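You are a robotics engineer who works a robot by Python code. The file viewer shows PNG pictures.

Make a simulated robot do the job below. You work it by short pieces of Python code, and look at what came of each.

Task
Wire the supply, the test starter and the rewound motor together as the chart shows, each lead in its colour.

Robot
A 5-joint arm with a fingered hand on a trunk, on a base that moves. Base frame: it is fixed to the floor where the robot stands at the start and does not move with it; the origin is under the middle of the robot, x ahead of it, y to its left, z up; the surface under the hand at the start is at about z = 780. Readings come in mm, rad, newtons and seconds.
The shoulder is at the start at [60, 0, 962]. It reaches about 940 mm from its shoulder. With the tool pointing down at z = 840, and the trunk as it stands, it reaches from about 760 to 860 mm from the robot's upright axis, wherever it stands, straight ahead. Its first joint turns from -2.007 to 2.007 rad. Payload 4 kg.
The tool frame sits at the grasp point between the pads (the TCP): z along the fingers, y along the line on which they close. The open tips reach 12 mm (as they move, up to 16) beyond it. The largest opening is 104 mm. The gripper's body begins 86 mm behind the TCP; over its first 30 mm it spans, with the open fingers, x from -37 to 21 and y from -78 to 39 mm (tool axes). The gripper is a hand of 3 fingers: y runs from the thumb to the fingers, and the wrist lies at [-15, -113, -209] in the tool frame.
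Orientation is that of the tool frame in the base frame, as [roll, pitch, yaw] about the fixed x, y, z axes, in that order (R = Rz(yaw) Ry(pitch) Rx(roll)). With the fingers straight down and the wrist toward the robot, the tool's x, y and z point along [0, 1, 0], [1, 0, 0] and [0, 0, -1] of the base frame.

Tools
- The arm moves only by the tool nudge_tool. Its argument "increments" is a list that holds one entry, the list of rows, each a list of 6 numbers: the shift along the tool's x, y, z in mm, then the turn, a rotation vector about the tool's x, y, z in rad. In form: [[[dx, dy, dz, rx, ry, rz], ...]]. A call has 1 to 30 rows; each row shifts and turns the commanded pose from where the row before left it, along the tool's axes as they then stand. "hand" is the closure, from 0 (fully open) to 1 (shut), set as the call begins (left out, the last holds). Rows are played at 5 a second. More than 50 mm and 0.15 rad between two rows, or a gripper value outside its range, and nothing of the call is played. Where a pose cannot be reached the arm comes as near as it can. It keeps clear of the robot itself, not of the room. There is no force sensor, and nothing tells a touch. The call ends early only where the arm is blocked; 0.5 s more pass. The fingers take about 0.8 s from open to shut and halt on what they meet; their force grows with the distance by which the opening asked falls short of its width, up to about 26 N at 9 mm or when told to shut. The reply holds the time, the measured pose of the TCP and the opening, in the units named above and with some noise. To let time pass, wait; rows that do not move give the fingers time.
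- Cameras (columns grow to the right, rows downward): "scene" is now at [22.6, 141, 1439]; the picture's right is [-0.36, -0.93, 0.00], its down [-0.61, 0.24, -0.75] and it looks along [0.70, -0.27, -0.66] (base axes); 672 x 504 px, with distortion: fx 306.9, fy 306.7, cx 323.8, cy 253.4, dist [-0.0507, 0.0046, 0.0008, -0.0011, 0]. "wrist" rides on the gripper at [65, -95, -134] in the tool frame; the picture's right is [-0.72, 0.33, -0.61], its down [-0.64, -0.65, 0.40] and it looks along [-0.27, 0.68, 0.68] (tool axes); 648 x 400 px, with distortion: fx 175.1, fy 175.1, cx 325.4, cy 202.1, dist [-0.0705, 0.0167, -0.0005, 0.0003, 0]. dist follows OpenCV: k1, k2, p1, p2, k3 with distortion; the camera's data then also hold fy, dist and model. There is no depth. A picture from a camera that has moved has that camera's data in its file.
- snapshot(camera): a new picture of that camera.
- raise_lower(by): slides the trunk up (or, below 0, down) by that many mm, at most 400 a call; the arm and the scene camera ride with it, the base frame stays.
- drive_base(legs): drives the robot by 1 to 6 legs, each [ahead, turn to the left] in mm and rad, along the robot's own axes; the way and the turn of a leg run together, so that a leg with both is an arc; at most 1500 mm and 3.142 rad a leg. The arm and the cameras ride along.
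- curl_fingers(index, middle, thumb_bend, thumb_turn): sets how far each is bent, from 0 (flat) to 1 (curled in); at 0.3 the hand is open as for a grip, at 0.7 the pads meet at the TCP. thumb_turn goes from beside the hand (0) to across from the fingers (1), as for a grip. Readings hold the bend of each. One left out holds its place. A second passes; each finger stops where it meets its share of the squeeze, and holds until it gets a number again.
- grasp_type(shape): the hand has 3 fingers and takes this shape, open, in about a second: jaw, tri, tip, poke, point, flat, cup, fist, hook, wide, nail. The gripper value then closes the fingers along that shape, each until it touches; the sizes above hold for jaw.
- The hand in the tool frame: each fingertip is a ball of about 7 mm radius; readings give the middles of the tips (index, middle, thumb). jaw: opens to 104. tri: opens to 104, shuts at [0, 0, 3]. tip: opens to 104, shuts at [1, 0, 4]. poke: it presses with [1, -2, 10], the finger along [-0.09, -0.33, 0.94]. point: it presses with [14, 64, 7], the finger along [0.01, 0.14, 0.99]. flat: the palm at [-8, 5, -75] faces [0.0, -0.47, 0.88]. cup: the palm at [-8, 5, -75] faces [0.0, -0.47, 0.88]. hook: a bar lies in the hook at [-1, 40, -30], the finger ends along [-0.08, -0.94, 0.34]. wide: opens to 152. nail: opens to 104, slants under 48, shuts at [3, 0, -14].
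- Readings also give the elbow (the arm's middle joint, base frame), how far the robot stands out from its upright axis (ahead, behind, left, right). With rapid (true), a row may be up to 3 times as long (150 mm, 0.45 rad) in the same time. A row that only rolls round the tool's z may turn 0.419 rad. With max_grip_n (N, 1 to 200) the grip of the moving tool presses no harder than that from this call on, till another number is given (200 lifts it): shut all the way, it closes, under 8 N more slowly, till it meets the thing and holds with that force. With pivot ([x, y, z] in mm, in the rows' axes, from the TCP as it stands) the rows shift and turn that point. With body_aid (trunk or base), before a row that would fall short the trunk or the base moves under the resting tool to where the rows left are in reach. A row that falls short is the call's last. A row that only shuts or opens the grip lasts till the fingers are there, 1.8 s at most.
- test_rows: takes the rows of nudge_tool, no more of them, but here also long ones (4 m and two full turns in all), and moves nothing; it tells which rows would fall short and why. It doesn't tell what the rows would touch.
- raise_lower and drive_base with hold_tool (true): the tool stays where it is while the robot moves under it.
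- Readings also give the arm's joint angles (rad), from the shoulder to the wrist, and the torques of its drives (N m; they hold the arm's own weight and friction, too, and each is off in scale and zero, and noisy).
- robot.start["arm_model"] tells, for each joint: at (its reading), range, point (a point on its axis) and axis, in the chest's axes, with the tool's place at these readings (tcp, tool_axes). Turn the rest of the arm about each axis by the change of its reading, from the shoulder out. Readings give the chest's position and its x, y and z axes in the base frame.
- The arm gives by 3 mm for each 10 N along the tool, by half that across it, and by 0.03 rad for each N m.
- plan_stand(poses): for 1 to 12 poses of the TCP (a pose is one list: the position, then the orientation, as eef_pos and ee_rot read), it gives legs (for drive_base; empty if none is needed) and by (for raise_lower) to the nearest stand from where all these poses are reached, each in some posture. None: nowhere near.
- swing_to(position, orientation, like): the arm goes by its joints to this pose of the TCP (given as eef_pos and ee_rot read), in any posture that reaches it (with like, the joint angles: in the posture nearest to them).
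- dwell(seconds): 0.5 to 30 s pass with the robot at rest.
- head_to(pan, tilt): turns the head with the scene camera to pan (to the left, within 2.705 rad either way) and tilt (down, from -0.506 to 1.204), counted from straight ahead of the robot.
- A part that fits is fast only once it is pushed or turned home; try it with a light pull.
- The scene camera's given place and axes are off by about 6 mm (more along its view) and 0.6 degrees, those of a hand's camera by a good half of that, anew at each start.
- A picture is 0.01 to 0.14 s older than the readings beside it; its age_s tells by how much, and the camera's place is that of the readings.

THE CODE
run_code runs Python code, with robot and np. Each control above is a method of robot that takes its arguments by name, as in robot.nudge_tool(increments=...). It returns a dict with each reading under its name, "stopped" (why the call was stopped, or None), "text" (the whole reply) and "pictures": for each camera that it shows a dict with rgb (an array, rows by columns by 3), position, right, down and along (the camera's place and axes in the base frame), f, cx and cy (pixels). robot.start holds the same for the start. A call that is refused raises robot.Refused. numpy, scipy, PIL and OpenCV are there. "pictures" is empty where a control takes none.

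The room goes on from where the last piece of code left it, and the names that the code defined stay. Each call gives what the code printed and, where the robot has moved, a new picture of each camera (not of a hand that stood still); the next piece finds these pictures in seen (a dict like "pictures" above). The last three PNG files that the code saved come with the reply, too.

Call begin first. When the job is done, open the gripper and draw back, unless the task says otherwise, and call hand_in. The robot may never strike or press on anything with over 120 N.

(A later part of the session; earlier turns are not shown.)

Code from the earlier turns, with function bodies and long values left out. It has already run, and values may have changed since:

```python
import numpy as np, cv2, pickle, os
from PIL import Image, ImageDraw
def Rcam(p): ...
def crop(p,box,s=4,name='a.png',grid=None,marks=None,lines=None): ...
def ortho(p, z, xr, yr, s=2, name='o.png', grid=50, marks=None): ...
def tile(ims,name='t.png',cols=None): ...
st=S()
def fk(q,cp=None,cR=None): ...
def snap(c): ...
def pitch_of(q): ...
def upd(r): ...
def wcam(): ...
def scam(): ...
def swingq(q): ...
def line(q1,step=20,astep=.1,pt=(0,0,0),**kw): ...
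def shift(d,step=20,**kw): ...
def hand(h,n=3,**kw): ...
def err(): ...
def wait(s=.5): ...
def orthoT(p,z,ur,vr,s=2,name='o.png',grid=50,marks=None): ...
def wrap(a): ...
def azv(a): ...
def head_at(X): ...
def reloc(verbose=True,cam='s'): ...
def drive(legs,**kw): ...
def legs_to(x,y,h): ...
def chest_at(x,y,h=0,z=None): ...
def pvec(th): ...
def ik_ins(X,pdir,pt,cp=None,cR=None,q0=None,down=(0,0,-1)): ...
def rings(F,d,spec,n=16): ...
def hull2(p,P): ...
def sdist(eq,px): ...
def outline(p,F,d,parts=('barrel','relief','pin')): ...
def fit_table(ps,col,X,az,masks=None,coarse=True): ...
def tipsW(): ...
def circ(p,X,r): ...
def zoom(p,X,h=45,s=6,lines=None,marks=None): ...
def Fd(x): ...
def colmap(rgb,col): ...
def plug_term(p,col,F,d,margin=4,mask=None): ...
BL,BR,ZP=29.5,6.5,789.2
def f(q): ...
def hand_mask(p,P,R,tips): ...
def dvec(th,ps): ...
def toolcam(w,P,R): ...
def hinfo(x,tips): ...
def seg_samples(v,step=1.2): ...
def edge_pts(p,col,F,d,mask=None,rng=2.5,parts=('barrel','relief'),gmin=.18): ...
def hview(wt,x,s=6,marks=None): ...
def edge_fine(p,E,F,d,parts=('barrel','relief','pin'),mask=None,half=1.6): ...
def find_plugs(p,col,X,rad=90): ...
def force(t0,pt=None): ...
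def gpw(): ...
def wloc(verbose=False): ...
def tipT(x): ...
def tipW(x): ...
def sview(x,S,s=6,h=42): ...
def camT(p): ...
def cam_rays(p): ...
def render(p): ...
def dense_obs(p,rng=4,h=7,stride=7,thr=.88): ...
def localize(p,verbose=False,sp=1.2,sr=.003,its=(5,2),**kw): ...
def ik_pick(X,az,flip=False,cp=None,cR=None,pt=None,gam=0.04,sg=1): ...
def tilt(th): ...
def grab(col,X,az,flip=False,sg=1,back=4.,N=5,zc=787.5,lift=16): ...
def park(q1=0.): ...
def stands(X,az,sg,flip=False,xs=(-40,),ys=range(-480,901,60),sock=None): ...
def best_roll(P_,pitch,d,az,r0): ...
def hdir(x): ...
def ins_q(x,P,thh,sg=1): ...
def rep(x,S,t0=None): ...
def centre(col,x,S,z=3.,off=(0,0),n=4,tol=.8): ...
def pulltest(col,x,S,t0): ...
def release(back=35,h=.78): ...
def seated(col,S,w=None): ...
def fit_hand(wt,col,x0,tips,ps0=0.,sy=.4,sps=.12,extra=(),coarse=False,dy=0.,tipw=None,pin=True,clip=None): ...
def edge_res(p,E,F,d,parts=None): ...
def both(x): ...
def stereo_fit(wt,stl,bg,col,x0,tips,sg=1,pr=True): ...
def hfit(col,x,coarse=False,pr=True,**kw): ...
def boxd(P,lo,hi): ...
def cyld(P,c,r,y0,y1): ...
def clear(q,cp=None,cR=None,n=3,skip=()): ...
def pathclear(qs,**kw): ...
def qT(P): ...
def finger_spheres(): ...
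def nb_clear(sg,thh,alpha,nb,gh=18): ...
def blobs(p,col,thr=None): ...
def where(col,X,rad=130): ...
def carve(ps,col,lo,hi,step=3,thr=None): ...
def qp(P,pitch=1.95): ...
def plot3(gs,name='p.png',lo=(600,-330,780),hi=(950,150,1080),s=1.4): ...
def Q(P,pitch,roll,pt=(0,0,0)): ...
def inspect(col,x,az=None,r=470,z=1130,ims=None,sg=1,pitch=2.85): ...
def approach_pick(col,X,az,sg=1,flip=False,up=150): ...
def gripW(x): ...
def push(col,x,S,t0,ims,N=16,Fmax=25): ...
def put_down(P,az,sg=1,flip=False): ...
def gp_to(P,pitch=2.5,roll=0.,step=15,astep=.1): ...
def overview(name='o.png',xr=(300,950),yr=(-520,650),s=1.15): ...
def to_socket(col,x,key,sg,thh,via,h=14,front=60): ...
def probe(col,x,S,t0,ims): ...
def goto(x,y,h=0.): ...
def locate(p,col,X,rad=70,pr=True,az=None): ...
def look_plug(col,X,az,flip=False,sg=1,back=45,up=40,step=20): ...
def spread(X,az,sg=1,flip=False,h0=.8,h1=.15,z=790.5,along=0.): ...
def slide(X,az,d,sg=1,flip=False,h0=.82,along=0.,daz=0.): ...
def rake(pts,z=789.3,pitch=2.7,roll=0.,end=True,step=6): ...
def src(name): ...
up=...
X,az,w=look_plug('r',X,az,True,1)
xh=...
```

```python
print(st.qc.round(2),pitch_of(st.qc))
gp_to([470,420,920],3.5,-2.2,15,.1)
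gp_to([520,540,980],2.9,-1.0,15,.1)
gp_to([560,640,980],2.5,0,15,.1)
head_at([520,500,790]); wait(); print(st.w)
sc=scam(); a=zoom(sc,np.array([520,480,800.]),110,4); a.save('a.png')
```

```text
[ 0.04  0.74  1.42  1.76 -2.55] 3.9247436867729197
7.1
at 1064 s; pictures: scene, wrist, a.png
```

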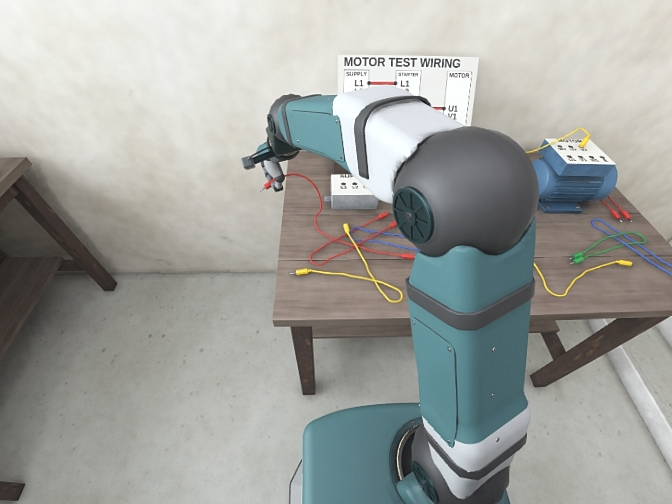

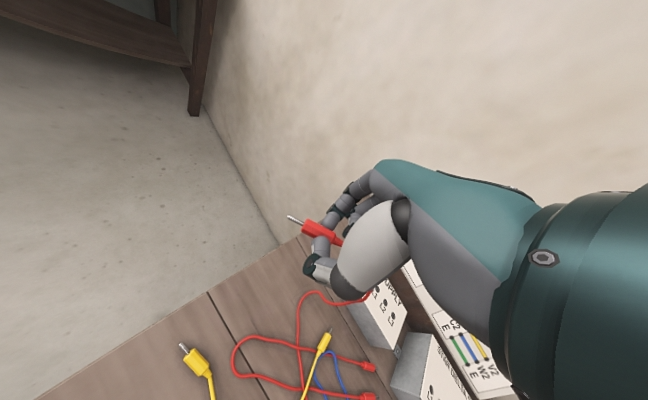

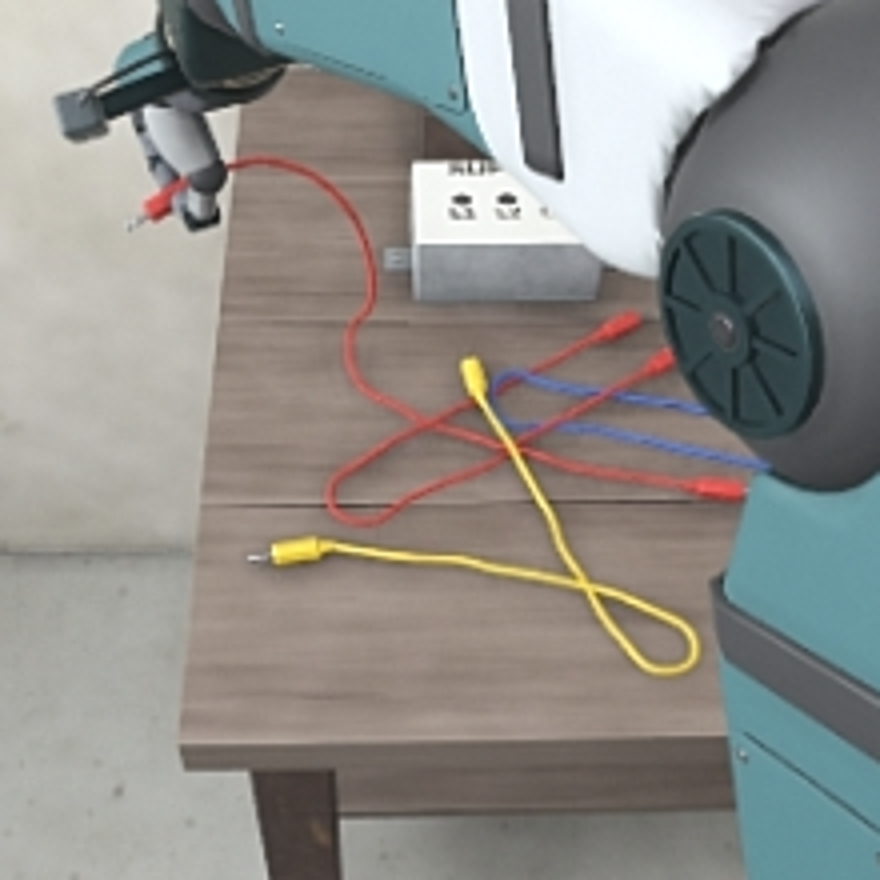

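```python
def bp(p,uv,z):
    K=np.array([[p['f'],0,p['cx']],[0,p.get('fy',p['f']),p['cy']],[0,0,1.]]); n=cv2.undistortPoints(np.array([[uv]],float),K,np.array(p['dist'],float))[0,0]
    d=Rcam(p)@np.r_[n,1]; return p['position']+d*(z-p['position'][2])/d[2]
try: print(bp(sc,(30,160),782),bp(sc,(115,288),0))
except Exception as e: print(e, sc.keys())
ims=[]
for P,pit in (([590,740,960],2.4),([600,820,960],2.3)):
    gp_to(P,pit,0,10,.1); wait(); sc=scam(); ims.append(zoom(sc,np.array([520,540,800.]),100,3.5)); print(st.w)
tile(ims,'t.png')
```

```text
[ 990.15  1635.484  782.   ] [ 921.926 1675.208    0.   ]
7.1
7.1
at 1071 s; pictures: scene, wrist, t.png
```

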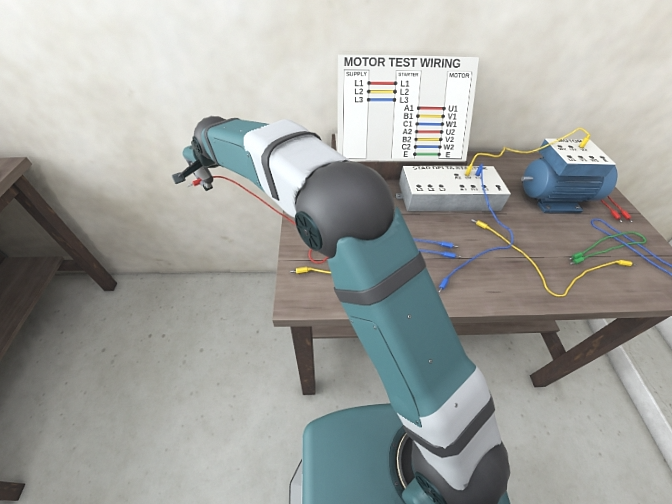

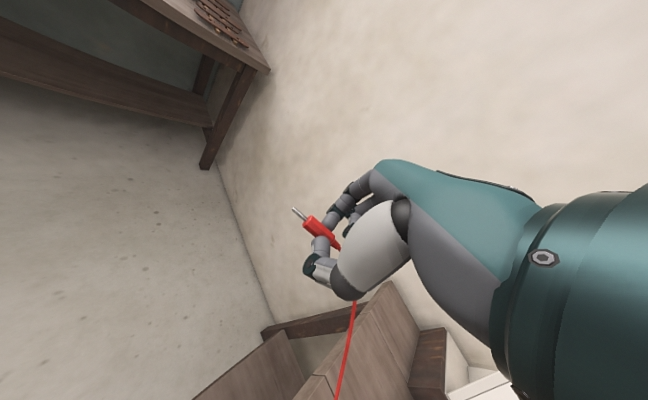

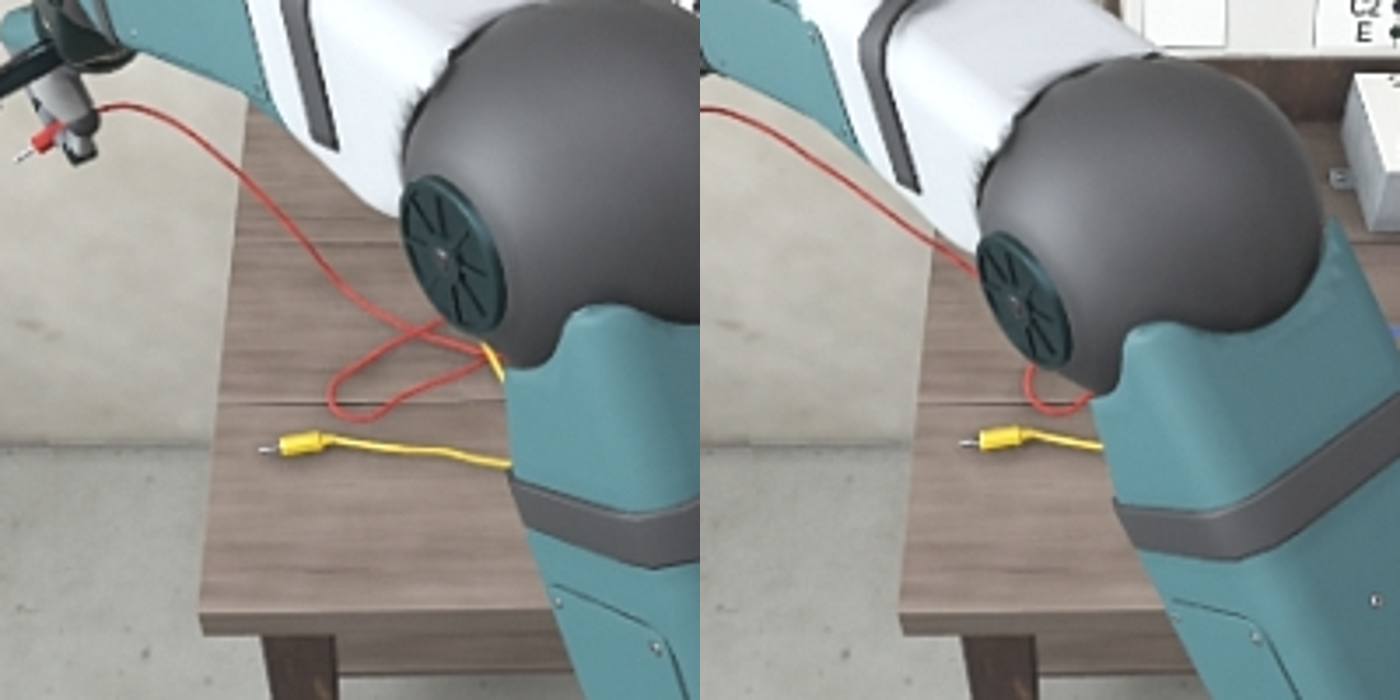

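```python
gp_to([560,940,980],2.2,0,10,.1); wait(); sc=scam(); print(st.w); zoom(sc,np.array([520,500,800.]),100,4).save('a.png')
```

```text
7.1
at 1080 s; pictures: scene, wrist, a.png
```

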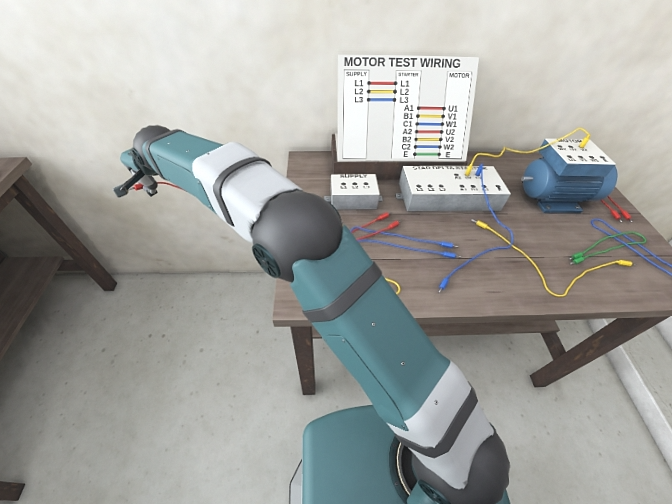

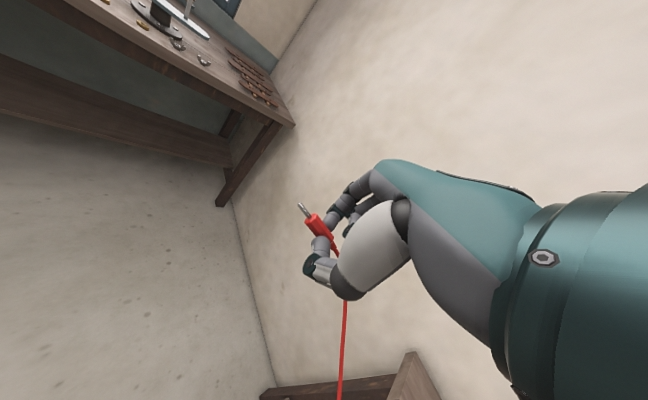

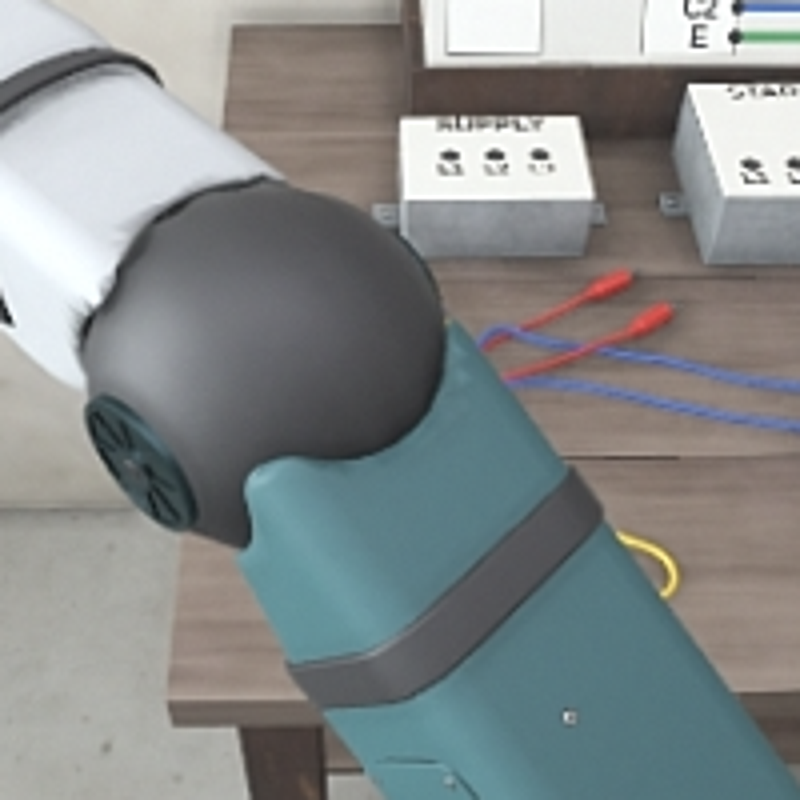

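```python
gp_to([510,1010,1060],2.0,0,10,.1); wait(); sc=scam(); print(st.w); a=zoom(sc,np.array([520,500,800.]),100,3.5)
gp_to([460,1020,1150],1.9,0,10,.1); wait(); sc=scam(); print(st.w); b=zoom(sc,np.array([520,500,800.]),100,3.5); tile([a,b],'t.png')
```

```text
7.1
7.2
at 1093 s; pictures: scene, wrist, t.png
```

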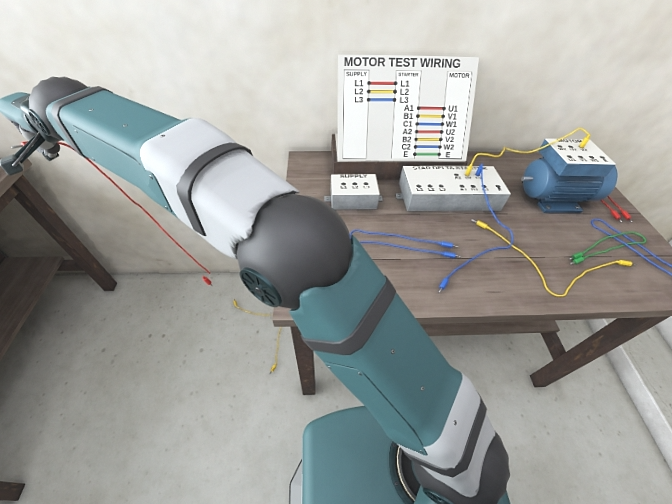

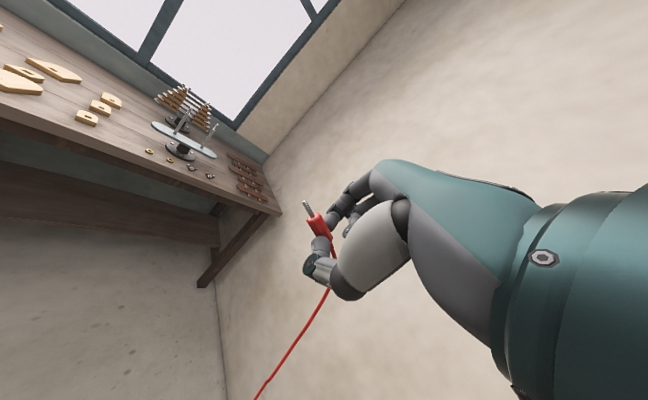

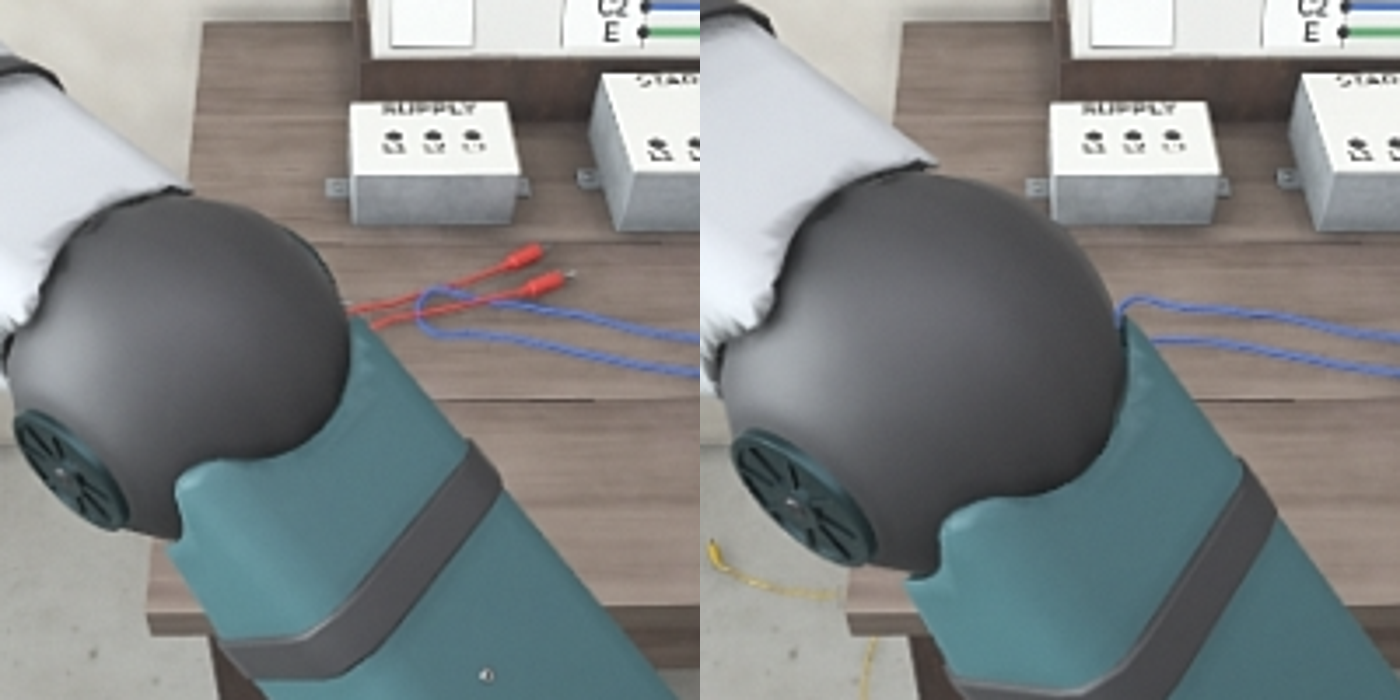

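```python
robot.dwell(seconds=2); head_at([450,700,300]); wait(); sc=scam(); Image.fromarray(sc['rgb']).resize((1344,1008),Image.BICUBIC).save('a.png')
```

```text
at 1102 s; pictures: scene, wrist, a.png
```

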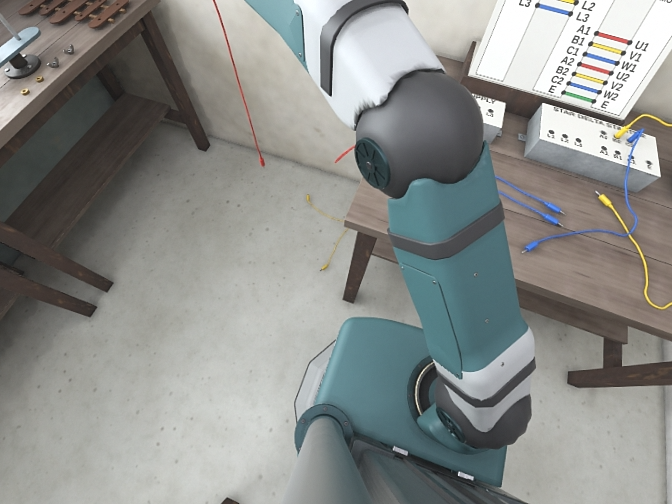

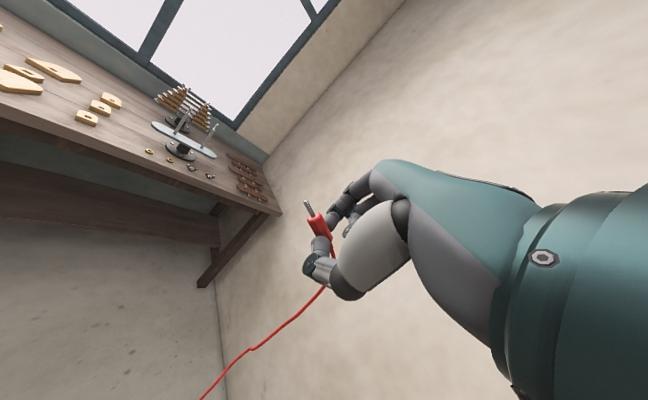

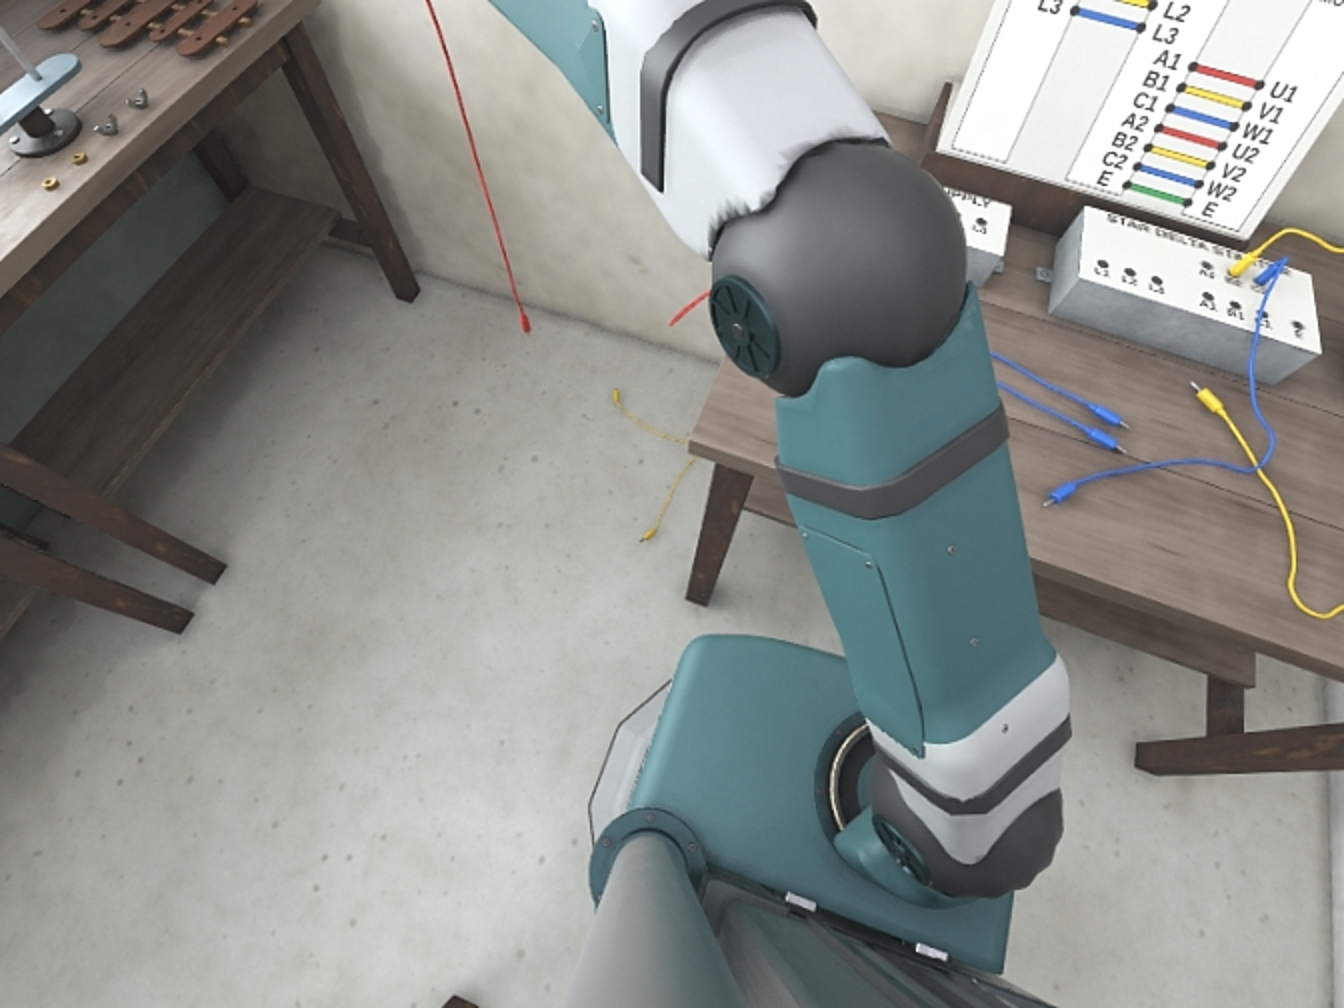

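```python
gp_to([250,1050,1180],2.0,0,20,.1); gp_to([80,1030,1200],2.0,0,20,.1); head_at([560,640,600]); wait(2); sc,n=localize(scam()); print(n,st.w)
zoom(sc,np.array([520,640,700.]),110,4.5).save('a.png'); ortho(sc,786,(300,900),(150,800),1.5,'o.png'); ortho(sc,4,(200,1000),(500,1200),1.2,'f.png')
```

```text
321 6.8
at 1113 s; pictures: scene, wrist, a.png, o.png, f.png
```

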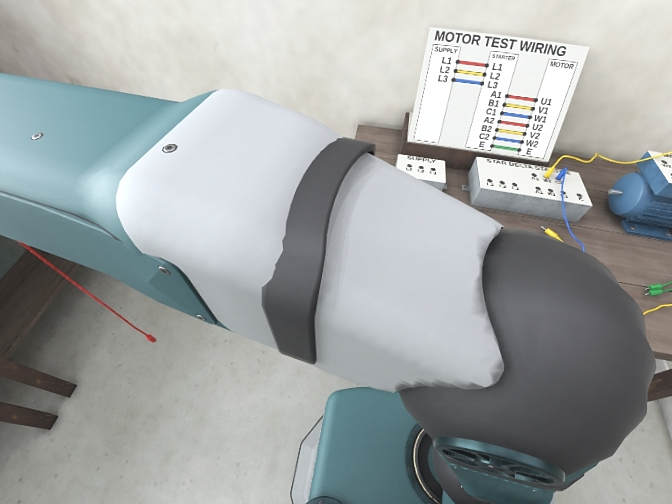

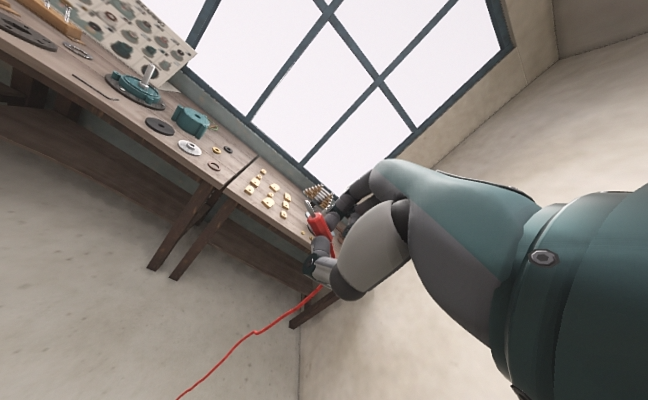

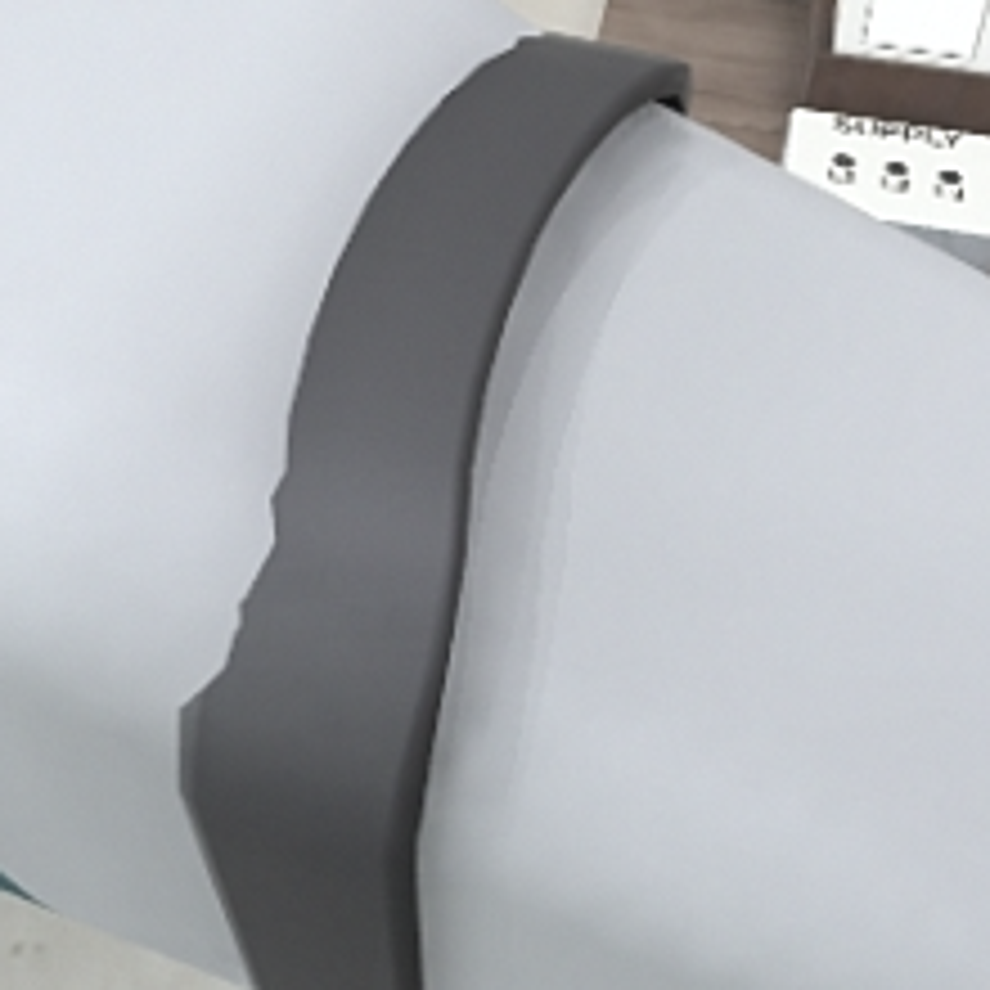

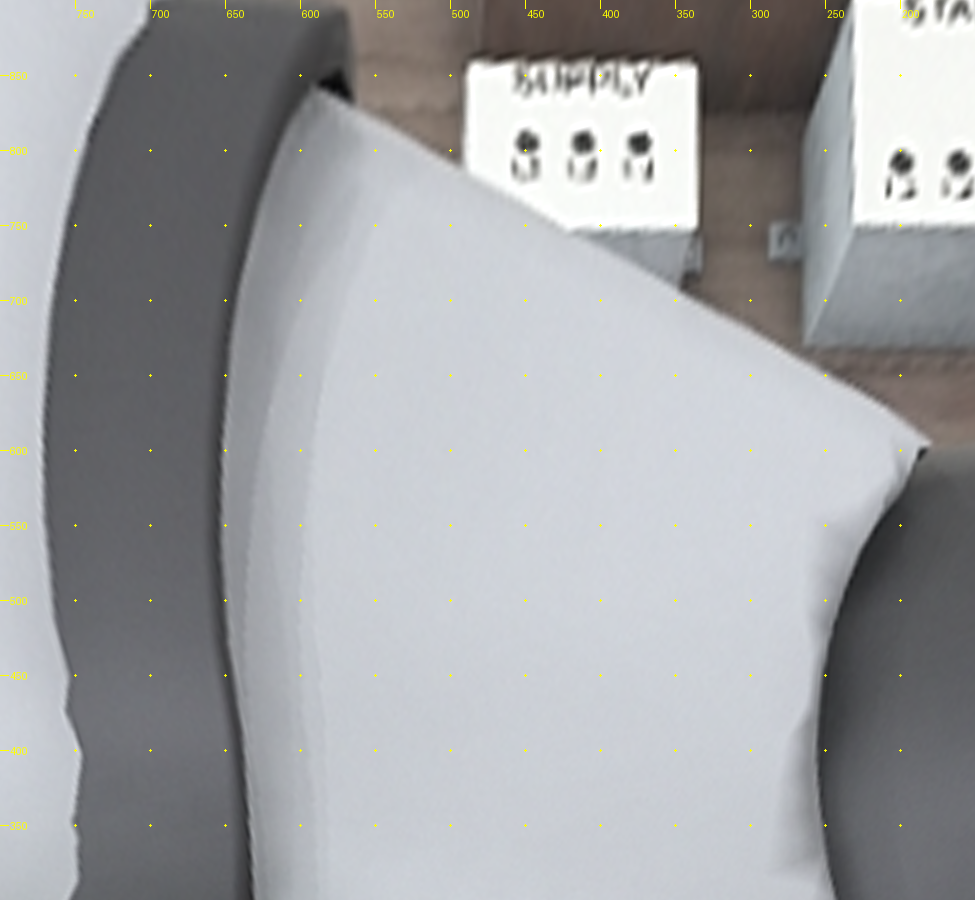

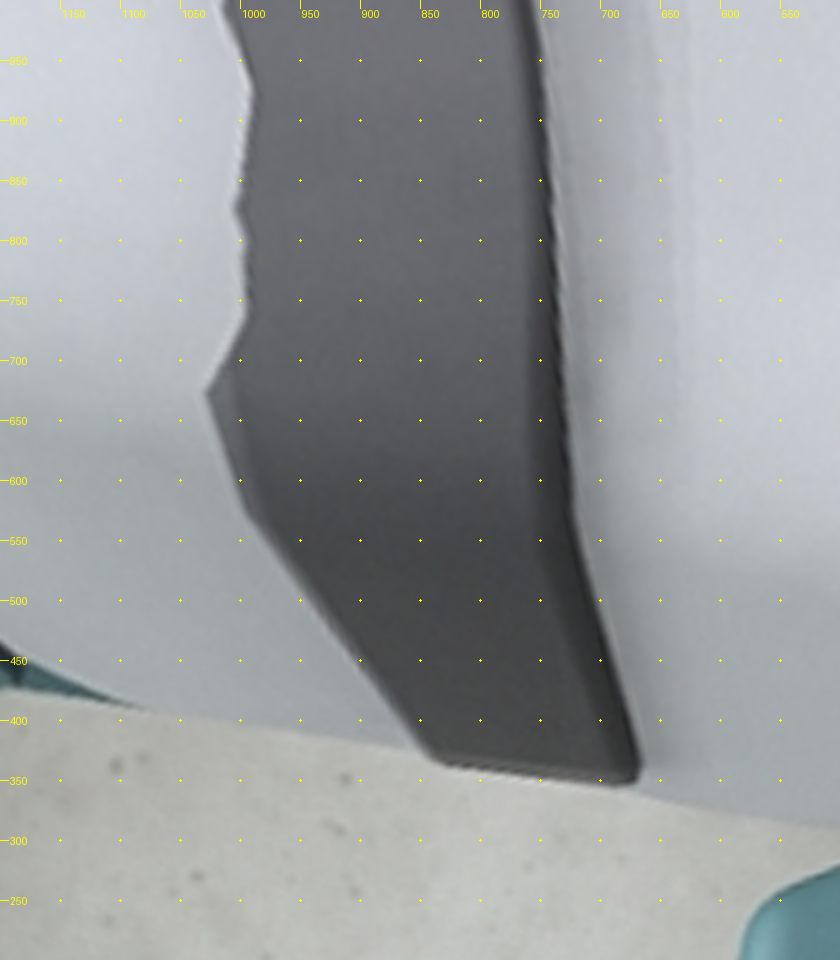

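```python
print(st.r['text'][:1500])
print({k:(v if k not in('pictures','arm_model','text') else '..') for k,v in robot.start.items()})
print(robot.start['text'][:2500])
w=wcam(); crop(w,(272,180,362,270),8,'a.png')
```

```text
time_s: 1111.6
eef_pos: [258.9, 1008.4, 1188.9]
ee_rot: [2.651, -0.002, 2.85]
width: 6.8
shape: nail
bend: [0.74, 0.99, 0.5, 1.0]
fingertips: [[4.1, 10.7, -13.3], [-9.0, -3.9, -55.6], [3.5, -13.7, -15.3]]
joint angles: [-1.435, 0.267, 0.0, 1.306, 0.0, 0.433, 0.002]
joint torques: [-0.18, -14.42, 0.62, -8.2, 0.0, -1.11, 0.04]
elbow: [116.8, 473.8, 1280.4]
trunk travel left (down, up): [-475.0, 515.0]
robot x, y, heading: [16.3, 360.5, -0.147]
stands out: [286.0, 286.0, 710.0, 326.0]
chest position: [20.2, 361.5, 965.1]
chest axes: [[0.9883, -0.1522, 0.0], [0.1522, 0.9883, -0.0003], [0.0, 0.0003, 1.0]]
head pan, tilt: [0.197, 0.949]
{'stopped': None, 'text': '..', 'time_s': 0.0, 'eef_pos': [563.4, 21.5, 1020.2], 'ee_rot': [3.141, -0.007, 1.577], 'width': 103.6, 'shape': 'jaw', 'bend': [0.3, 0.3, 0.3, 0.97], 'fingertips': [[6.0, 58.1, 3.4], [-11.4, 58.8, 4.3], [-0.3, -59.7, 1.6]], 'joint angles': [-0.014, 0.012, 0.0, 1.873, 0.0, 0.611, 0.01], 'joint torques': [-0.1, -9.71, 0.7, -7.55, 0.02, -0.73, 0.03], 'elbow': [101.3, 3.7, 1300.4], 'trunk travel left (down, up)': [-475.0, 515.0], 'robot x, y, heading': [1.4, -0.0, 0.0], 'stands out': [640.0, 286.0, 326.0, 326.0], 'chest position': [1.5, -0.7, 964.6], 'chest axes': [[1.0, 0.0, 0.0], [0.0, 1.0, -0.0001], [0.0, 0.0001, 1.0]], 'head pan, tilt': [-0.368, 0.719], 'pictures': '..', 'arm_model': '..'}
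time_s: 0.0
eef_pos: [563.4, 21.5, 1020.2]
ee_rot: [3.141, -0.007, 1.577]
width: 103.6
shape: jaw
bend: [0.3, 0.3, 0.3, 0.97]
fingertips: [[6.0, 58.1, 3.4], [-11.4, 58.8, 4.3], [-0.3, -59.7, 1.6]]
joint angles: [-0.014, 0.012, 0.0, 1.873, 0.0, 0.611, 0.01]
joint torques: [-0.1, -9.71, 0.7, -7.55, 0.02, -0.73, 0.03]
elbow: [101.3, 3.7, 1300.4]
trunk travel left (down, up): [-475.0, 515.0]
robot x, y, heading: [1.4, -0.0, 0.0]
stands out: [640.0, 286.0, 326.0, 326.0]
chest position: [1.5, -0.7, 964.6]
chest axes: [[1.0, 0.0, 0.0], [0.0, 1.0, -0.0001], [0.0, 0.0001, 1.0]]
head pan, tilt: [-0.368, 0.719]
at 1113 s; pictures: a.png
```

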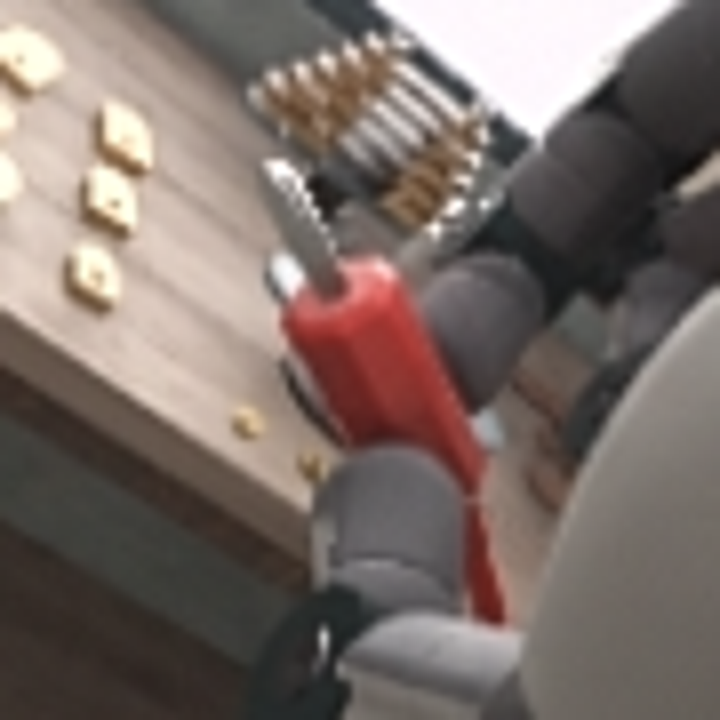

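```python
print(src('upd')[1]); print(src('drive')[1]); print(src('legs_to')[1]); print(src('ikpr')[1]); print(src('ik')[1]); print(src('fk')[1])
upd(robot.raise_lower(by=260)); print(st.cp, fk(st.qc)[0])
```

```text
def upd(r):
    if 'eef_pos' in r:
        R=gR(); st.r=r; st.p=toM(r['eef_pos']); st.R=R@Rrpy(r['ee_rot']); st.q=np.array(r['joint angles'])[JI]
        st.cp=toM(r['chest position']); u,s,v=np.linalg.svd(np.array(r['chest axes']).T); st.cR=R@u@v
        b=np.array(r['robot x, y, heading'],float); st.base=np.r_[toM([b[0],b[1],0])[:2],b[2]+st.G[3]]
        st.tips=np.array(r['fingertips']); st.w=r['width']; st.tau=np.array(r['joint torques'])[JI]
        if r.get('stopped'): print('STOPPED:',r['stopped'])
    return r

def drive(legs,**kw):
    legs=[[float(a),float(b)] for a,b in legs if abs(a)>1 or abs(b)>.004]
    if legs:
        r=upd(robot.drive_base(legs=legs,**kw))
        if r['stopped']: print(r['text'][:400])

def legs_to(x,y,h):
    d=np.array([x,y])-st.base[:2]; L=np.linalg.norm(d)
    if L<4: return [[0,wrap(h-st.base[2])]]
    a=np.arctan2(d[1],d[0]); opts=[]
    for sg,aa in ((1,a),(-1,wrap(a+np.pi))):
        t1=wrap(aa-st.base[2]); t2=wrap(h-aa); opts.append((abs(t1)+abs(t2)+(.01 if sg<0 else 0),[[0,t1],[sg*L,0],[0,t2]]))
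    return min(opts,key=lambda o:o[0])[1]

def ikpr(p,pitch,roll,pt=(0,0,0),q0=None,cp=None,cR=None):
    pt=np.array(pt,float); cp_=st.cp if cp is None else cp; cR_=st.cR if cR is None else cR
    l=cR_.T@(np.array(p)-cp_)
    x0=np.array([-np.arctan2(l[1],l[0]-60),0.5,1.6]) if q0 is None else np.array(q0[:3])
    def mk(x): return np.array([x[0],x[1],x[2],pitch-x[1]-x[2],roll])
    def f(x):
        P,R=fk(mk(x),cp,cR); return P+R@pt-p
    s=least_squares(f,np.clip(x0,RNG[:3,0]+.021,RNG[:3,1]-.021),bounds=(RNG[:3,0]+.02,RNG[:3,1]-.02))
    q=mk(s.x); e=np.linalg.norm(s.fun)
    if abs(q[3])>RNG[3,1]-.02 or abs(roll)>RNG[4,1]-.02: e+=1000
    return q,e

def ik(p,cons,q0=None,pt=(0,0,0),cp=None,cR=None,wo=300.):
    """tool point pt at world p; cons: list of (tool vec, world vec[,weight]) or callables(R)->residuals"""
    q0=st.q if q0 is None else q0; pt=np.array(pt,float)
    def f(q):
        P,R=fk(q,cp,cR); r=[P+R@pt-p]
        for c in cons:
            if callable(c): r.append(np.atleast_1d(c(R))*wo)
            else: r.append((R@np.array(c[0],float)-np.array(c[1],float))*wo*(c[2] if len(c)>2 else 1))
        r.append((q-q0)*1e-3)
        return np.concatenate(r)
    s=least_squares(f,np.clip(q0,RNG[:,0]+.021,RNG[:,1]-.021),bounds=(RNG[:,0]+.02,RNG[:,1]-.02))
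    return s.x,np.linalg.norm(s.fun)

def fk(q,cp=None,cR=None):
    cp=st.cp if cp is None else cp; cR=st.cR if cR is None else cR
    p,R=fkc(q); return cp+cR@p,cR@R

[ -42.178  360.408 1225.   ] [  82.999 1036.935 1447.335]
at 1117 s; pictures: scene, wrist
```

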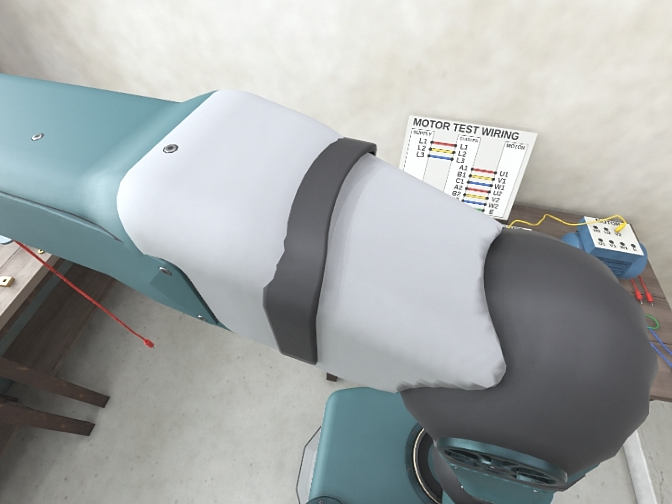

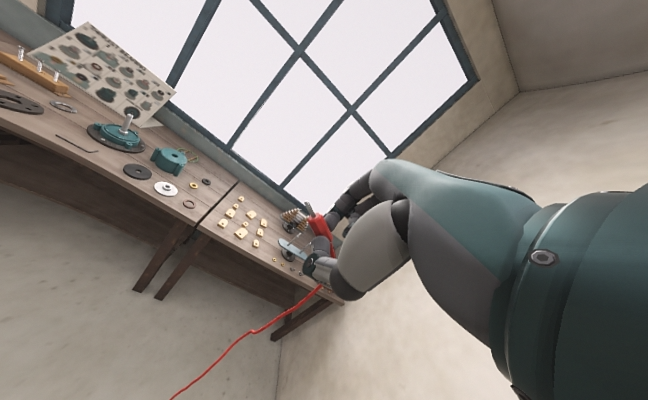

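```python
for P in ([300,920,1450],[470,650,1450],[500,350,1450],[480,130,1450]): gp_to(P,2.1,0,20,.1)
head_at([560,640,600]); wait(4); sc,n=localize(scam()); print(n,st.w)
zoom(sc,np.array([520,640,700.]),90,5.5).save('a.png'); ortho(sc,786,(300,900),(150,800),1.5,'o.png'); ortho(sc,4,(200,1000),(500,1200),1.2,'f.png')
```

```text
253 6.8
at 1138 s; pictures: scene, wrist, a.png, o.png, f.png
```

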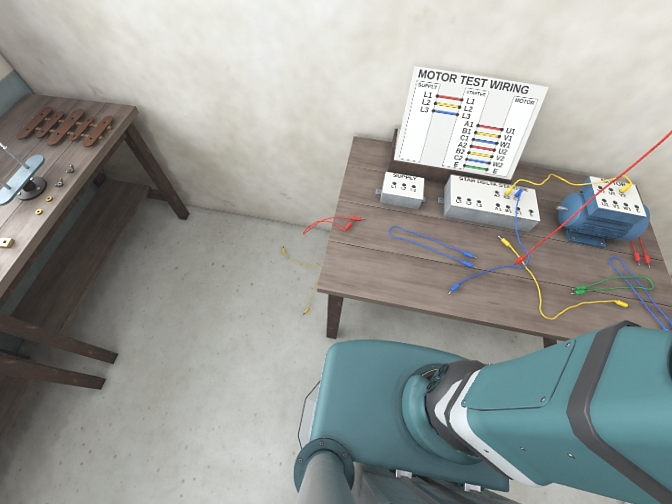

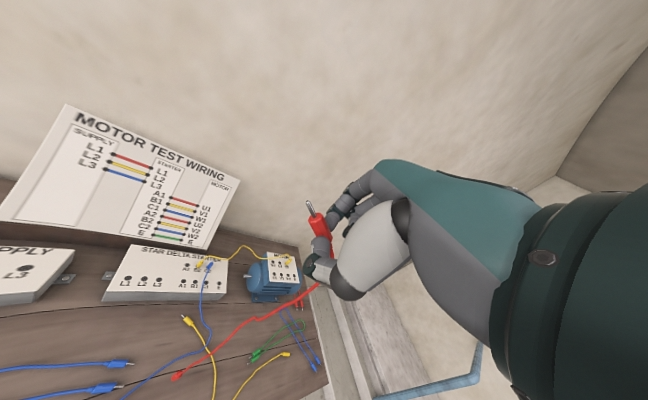

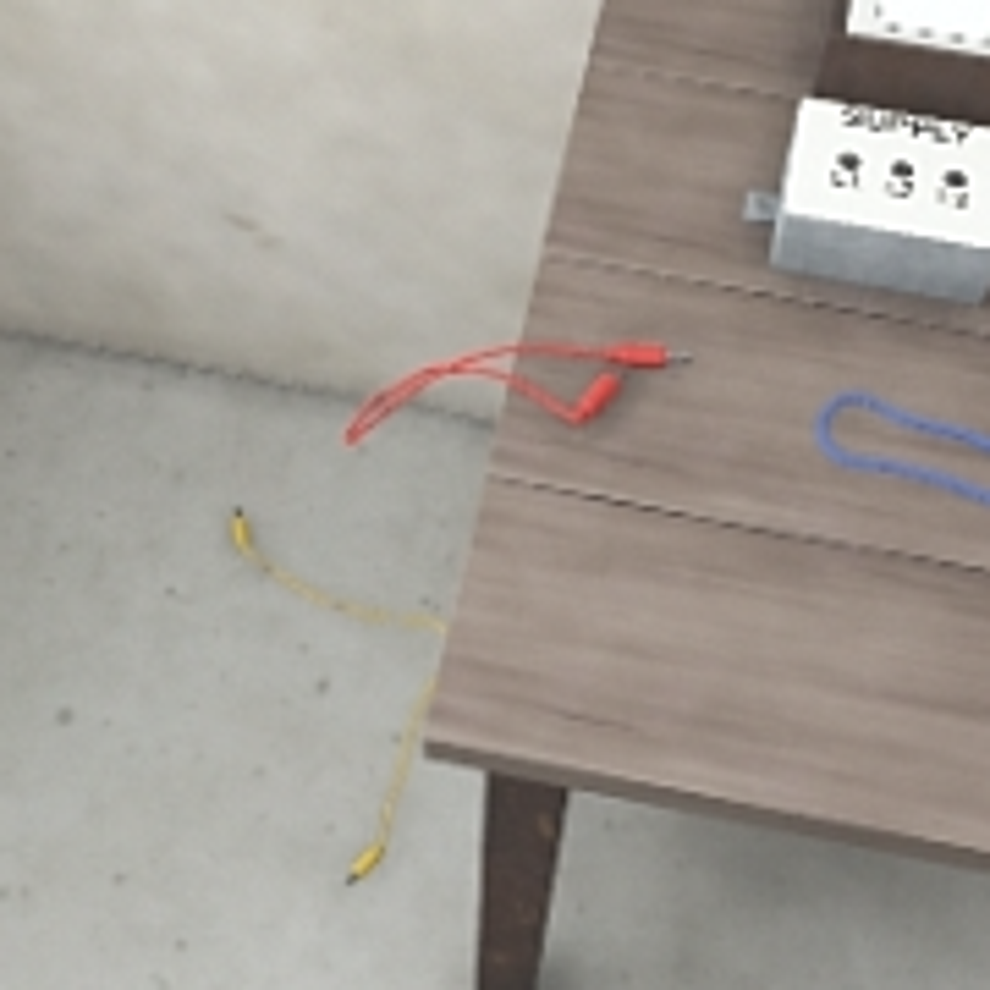

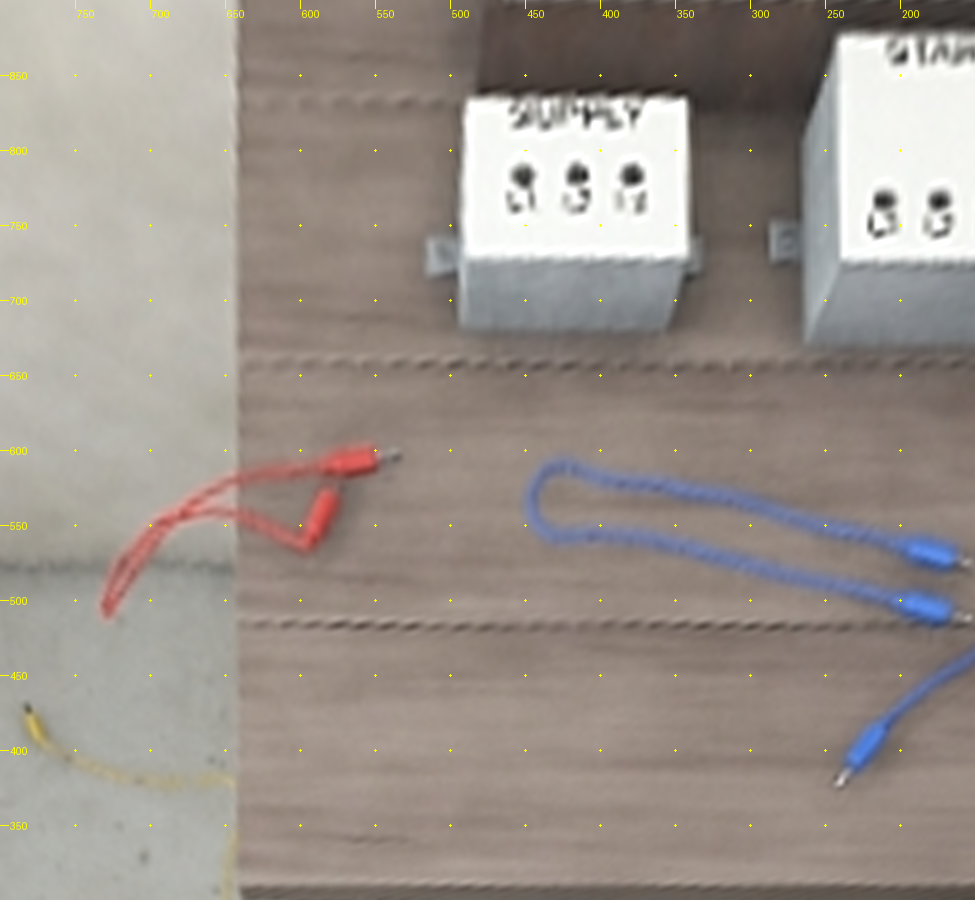

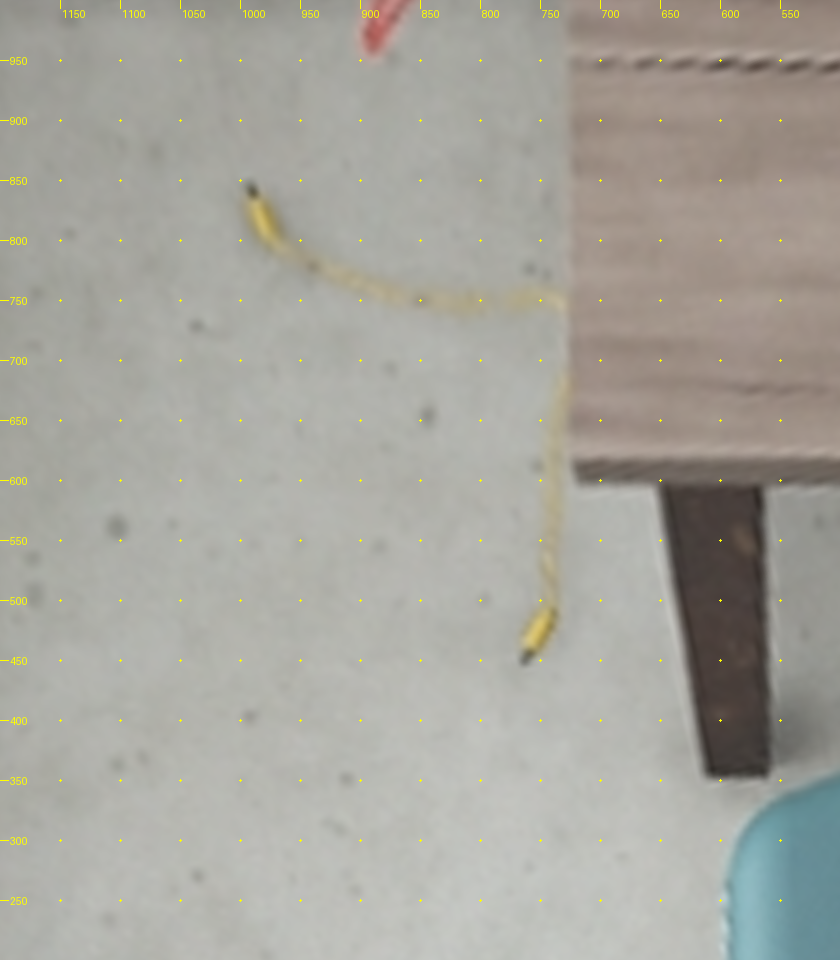

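```python
def avg(n=4): return np.mean([snap('scene')['rgb'].astype(float) for _ in range(n)],0)
A0=avg(); upd(robot.dwell(seconds=20)); A1=avg()
box=(295,200,375,250)
tile([crop(A0.astype(np.uint8),box,8,None),crop(A1.astype(np.uint8),box,8,None),crop(np.clip(128+4*(A1-A0),0,255).astype(np.uint8),box,8,None)],'t.png',2)
def cen(A):
    V=(A[...,0]-A[...,1])[205:240,340:370]; V=np.clip(V-40,0,None); j,i=np.meshgrid(np.arange(V.shape[1]),np.arange(V.shape[0])); return (V*j).sum()/V.sum(),(V*i).sum()/V.sum()
print(cen(A0),cen(A1))
```

```text
(np.float64(10.616079204290232), np.float64(16.933446395013064)) (np.float64(10.627895197310863), np.float64(16.933185983331033))
at 1158 s; pictures: scene, wrist, t.png
```

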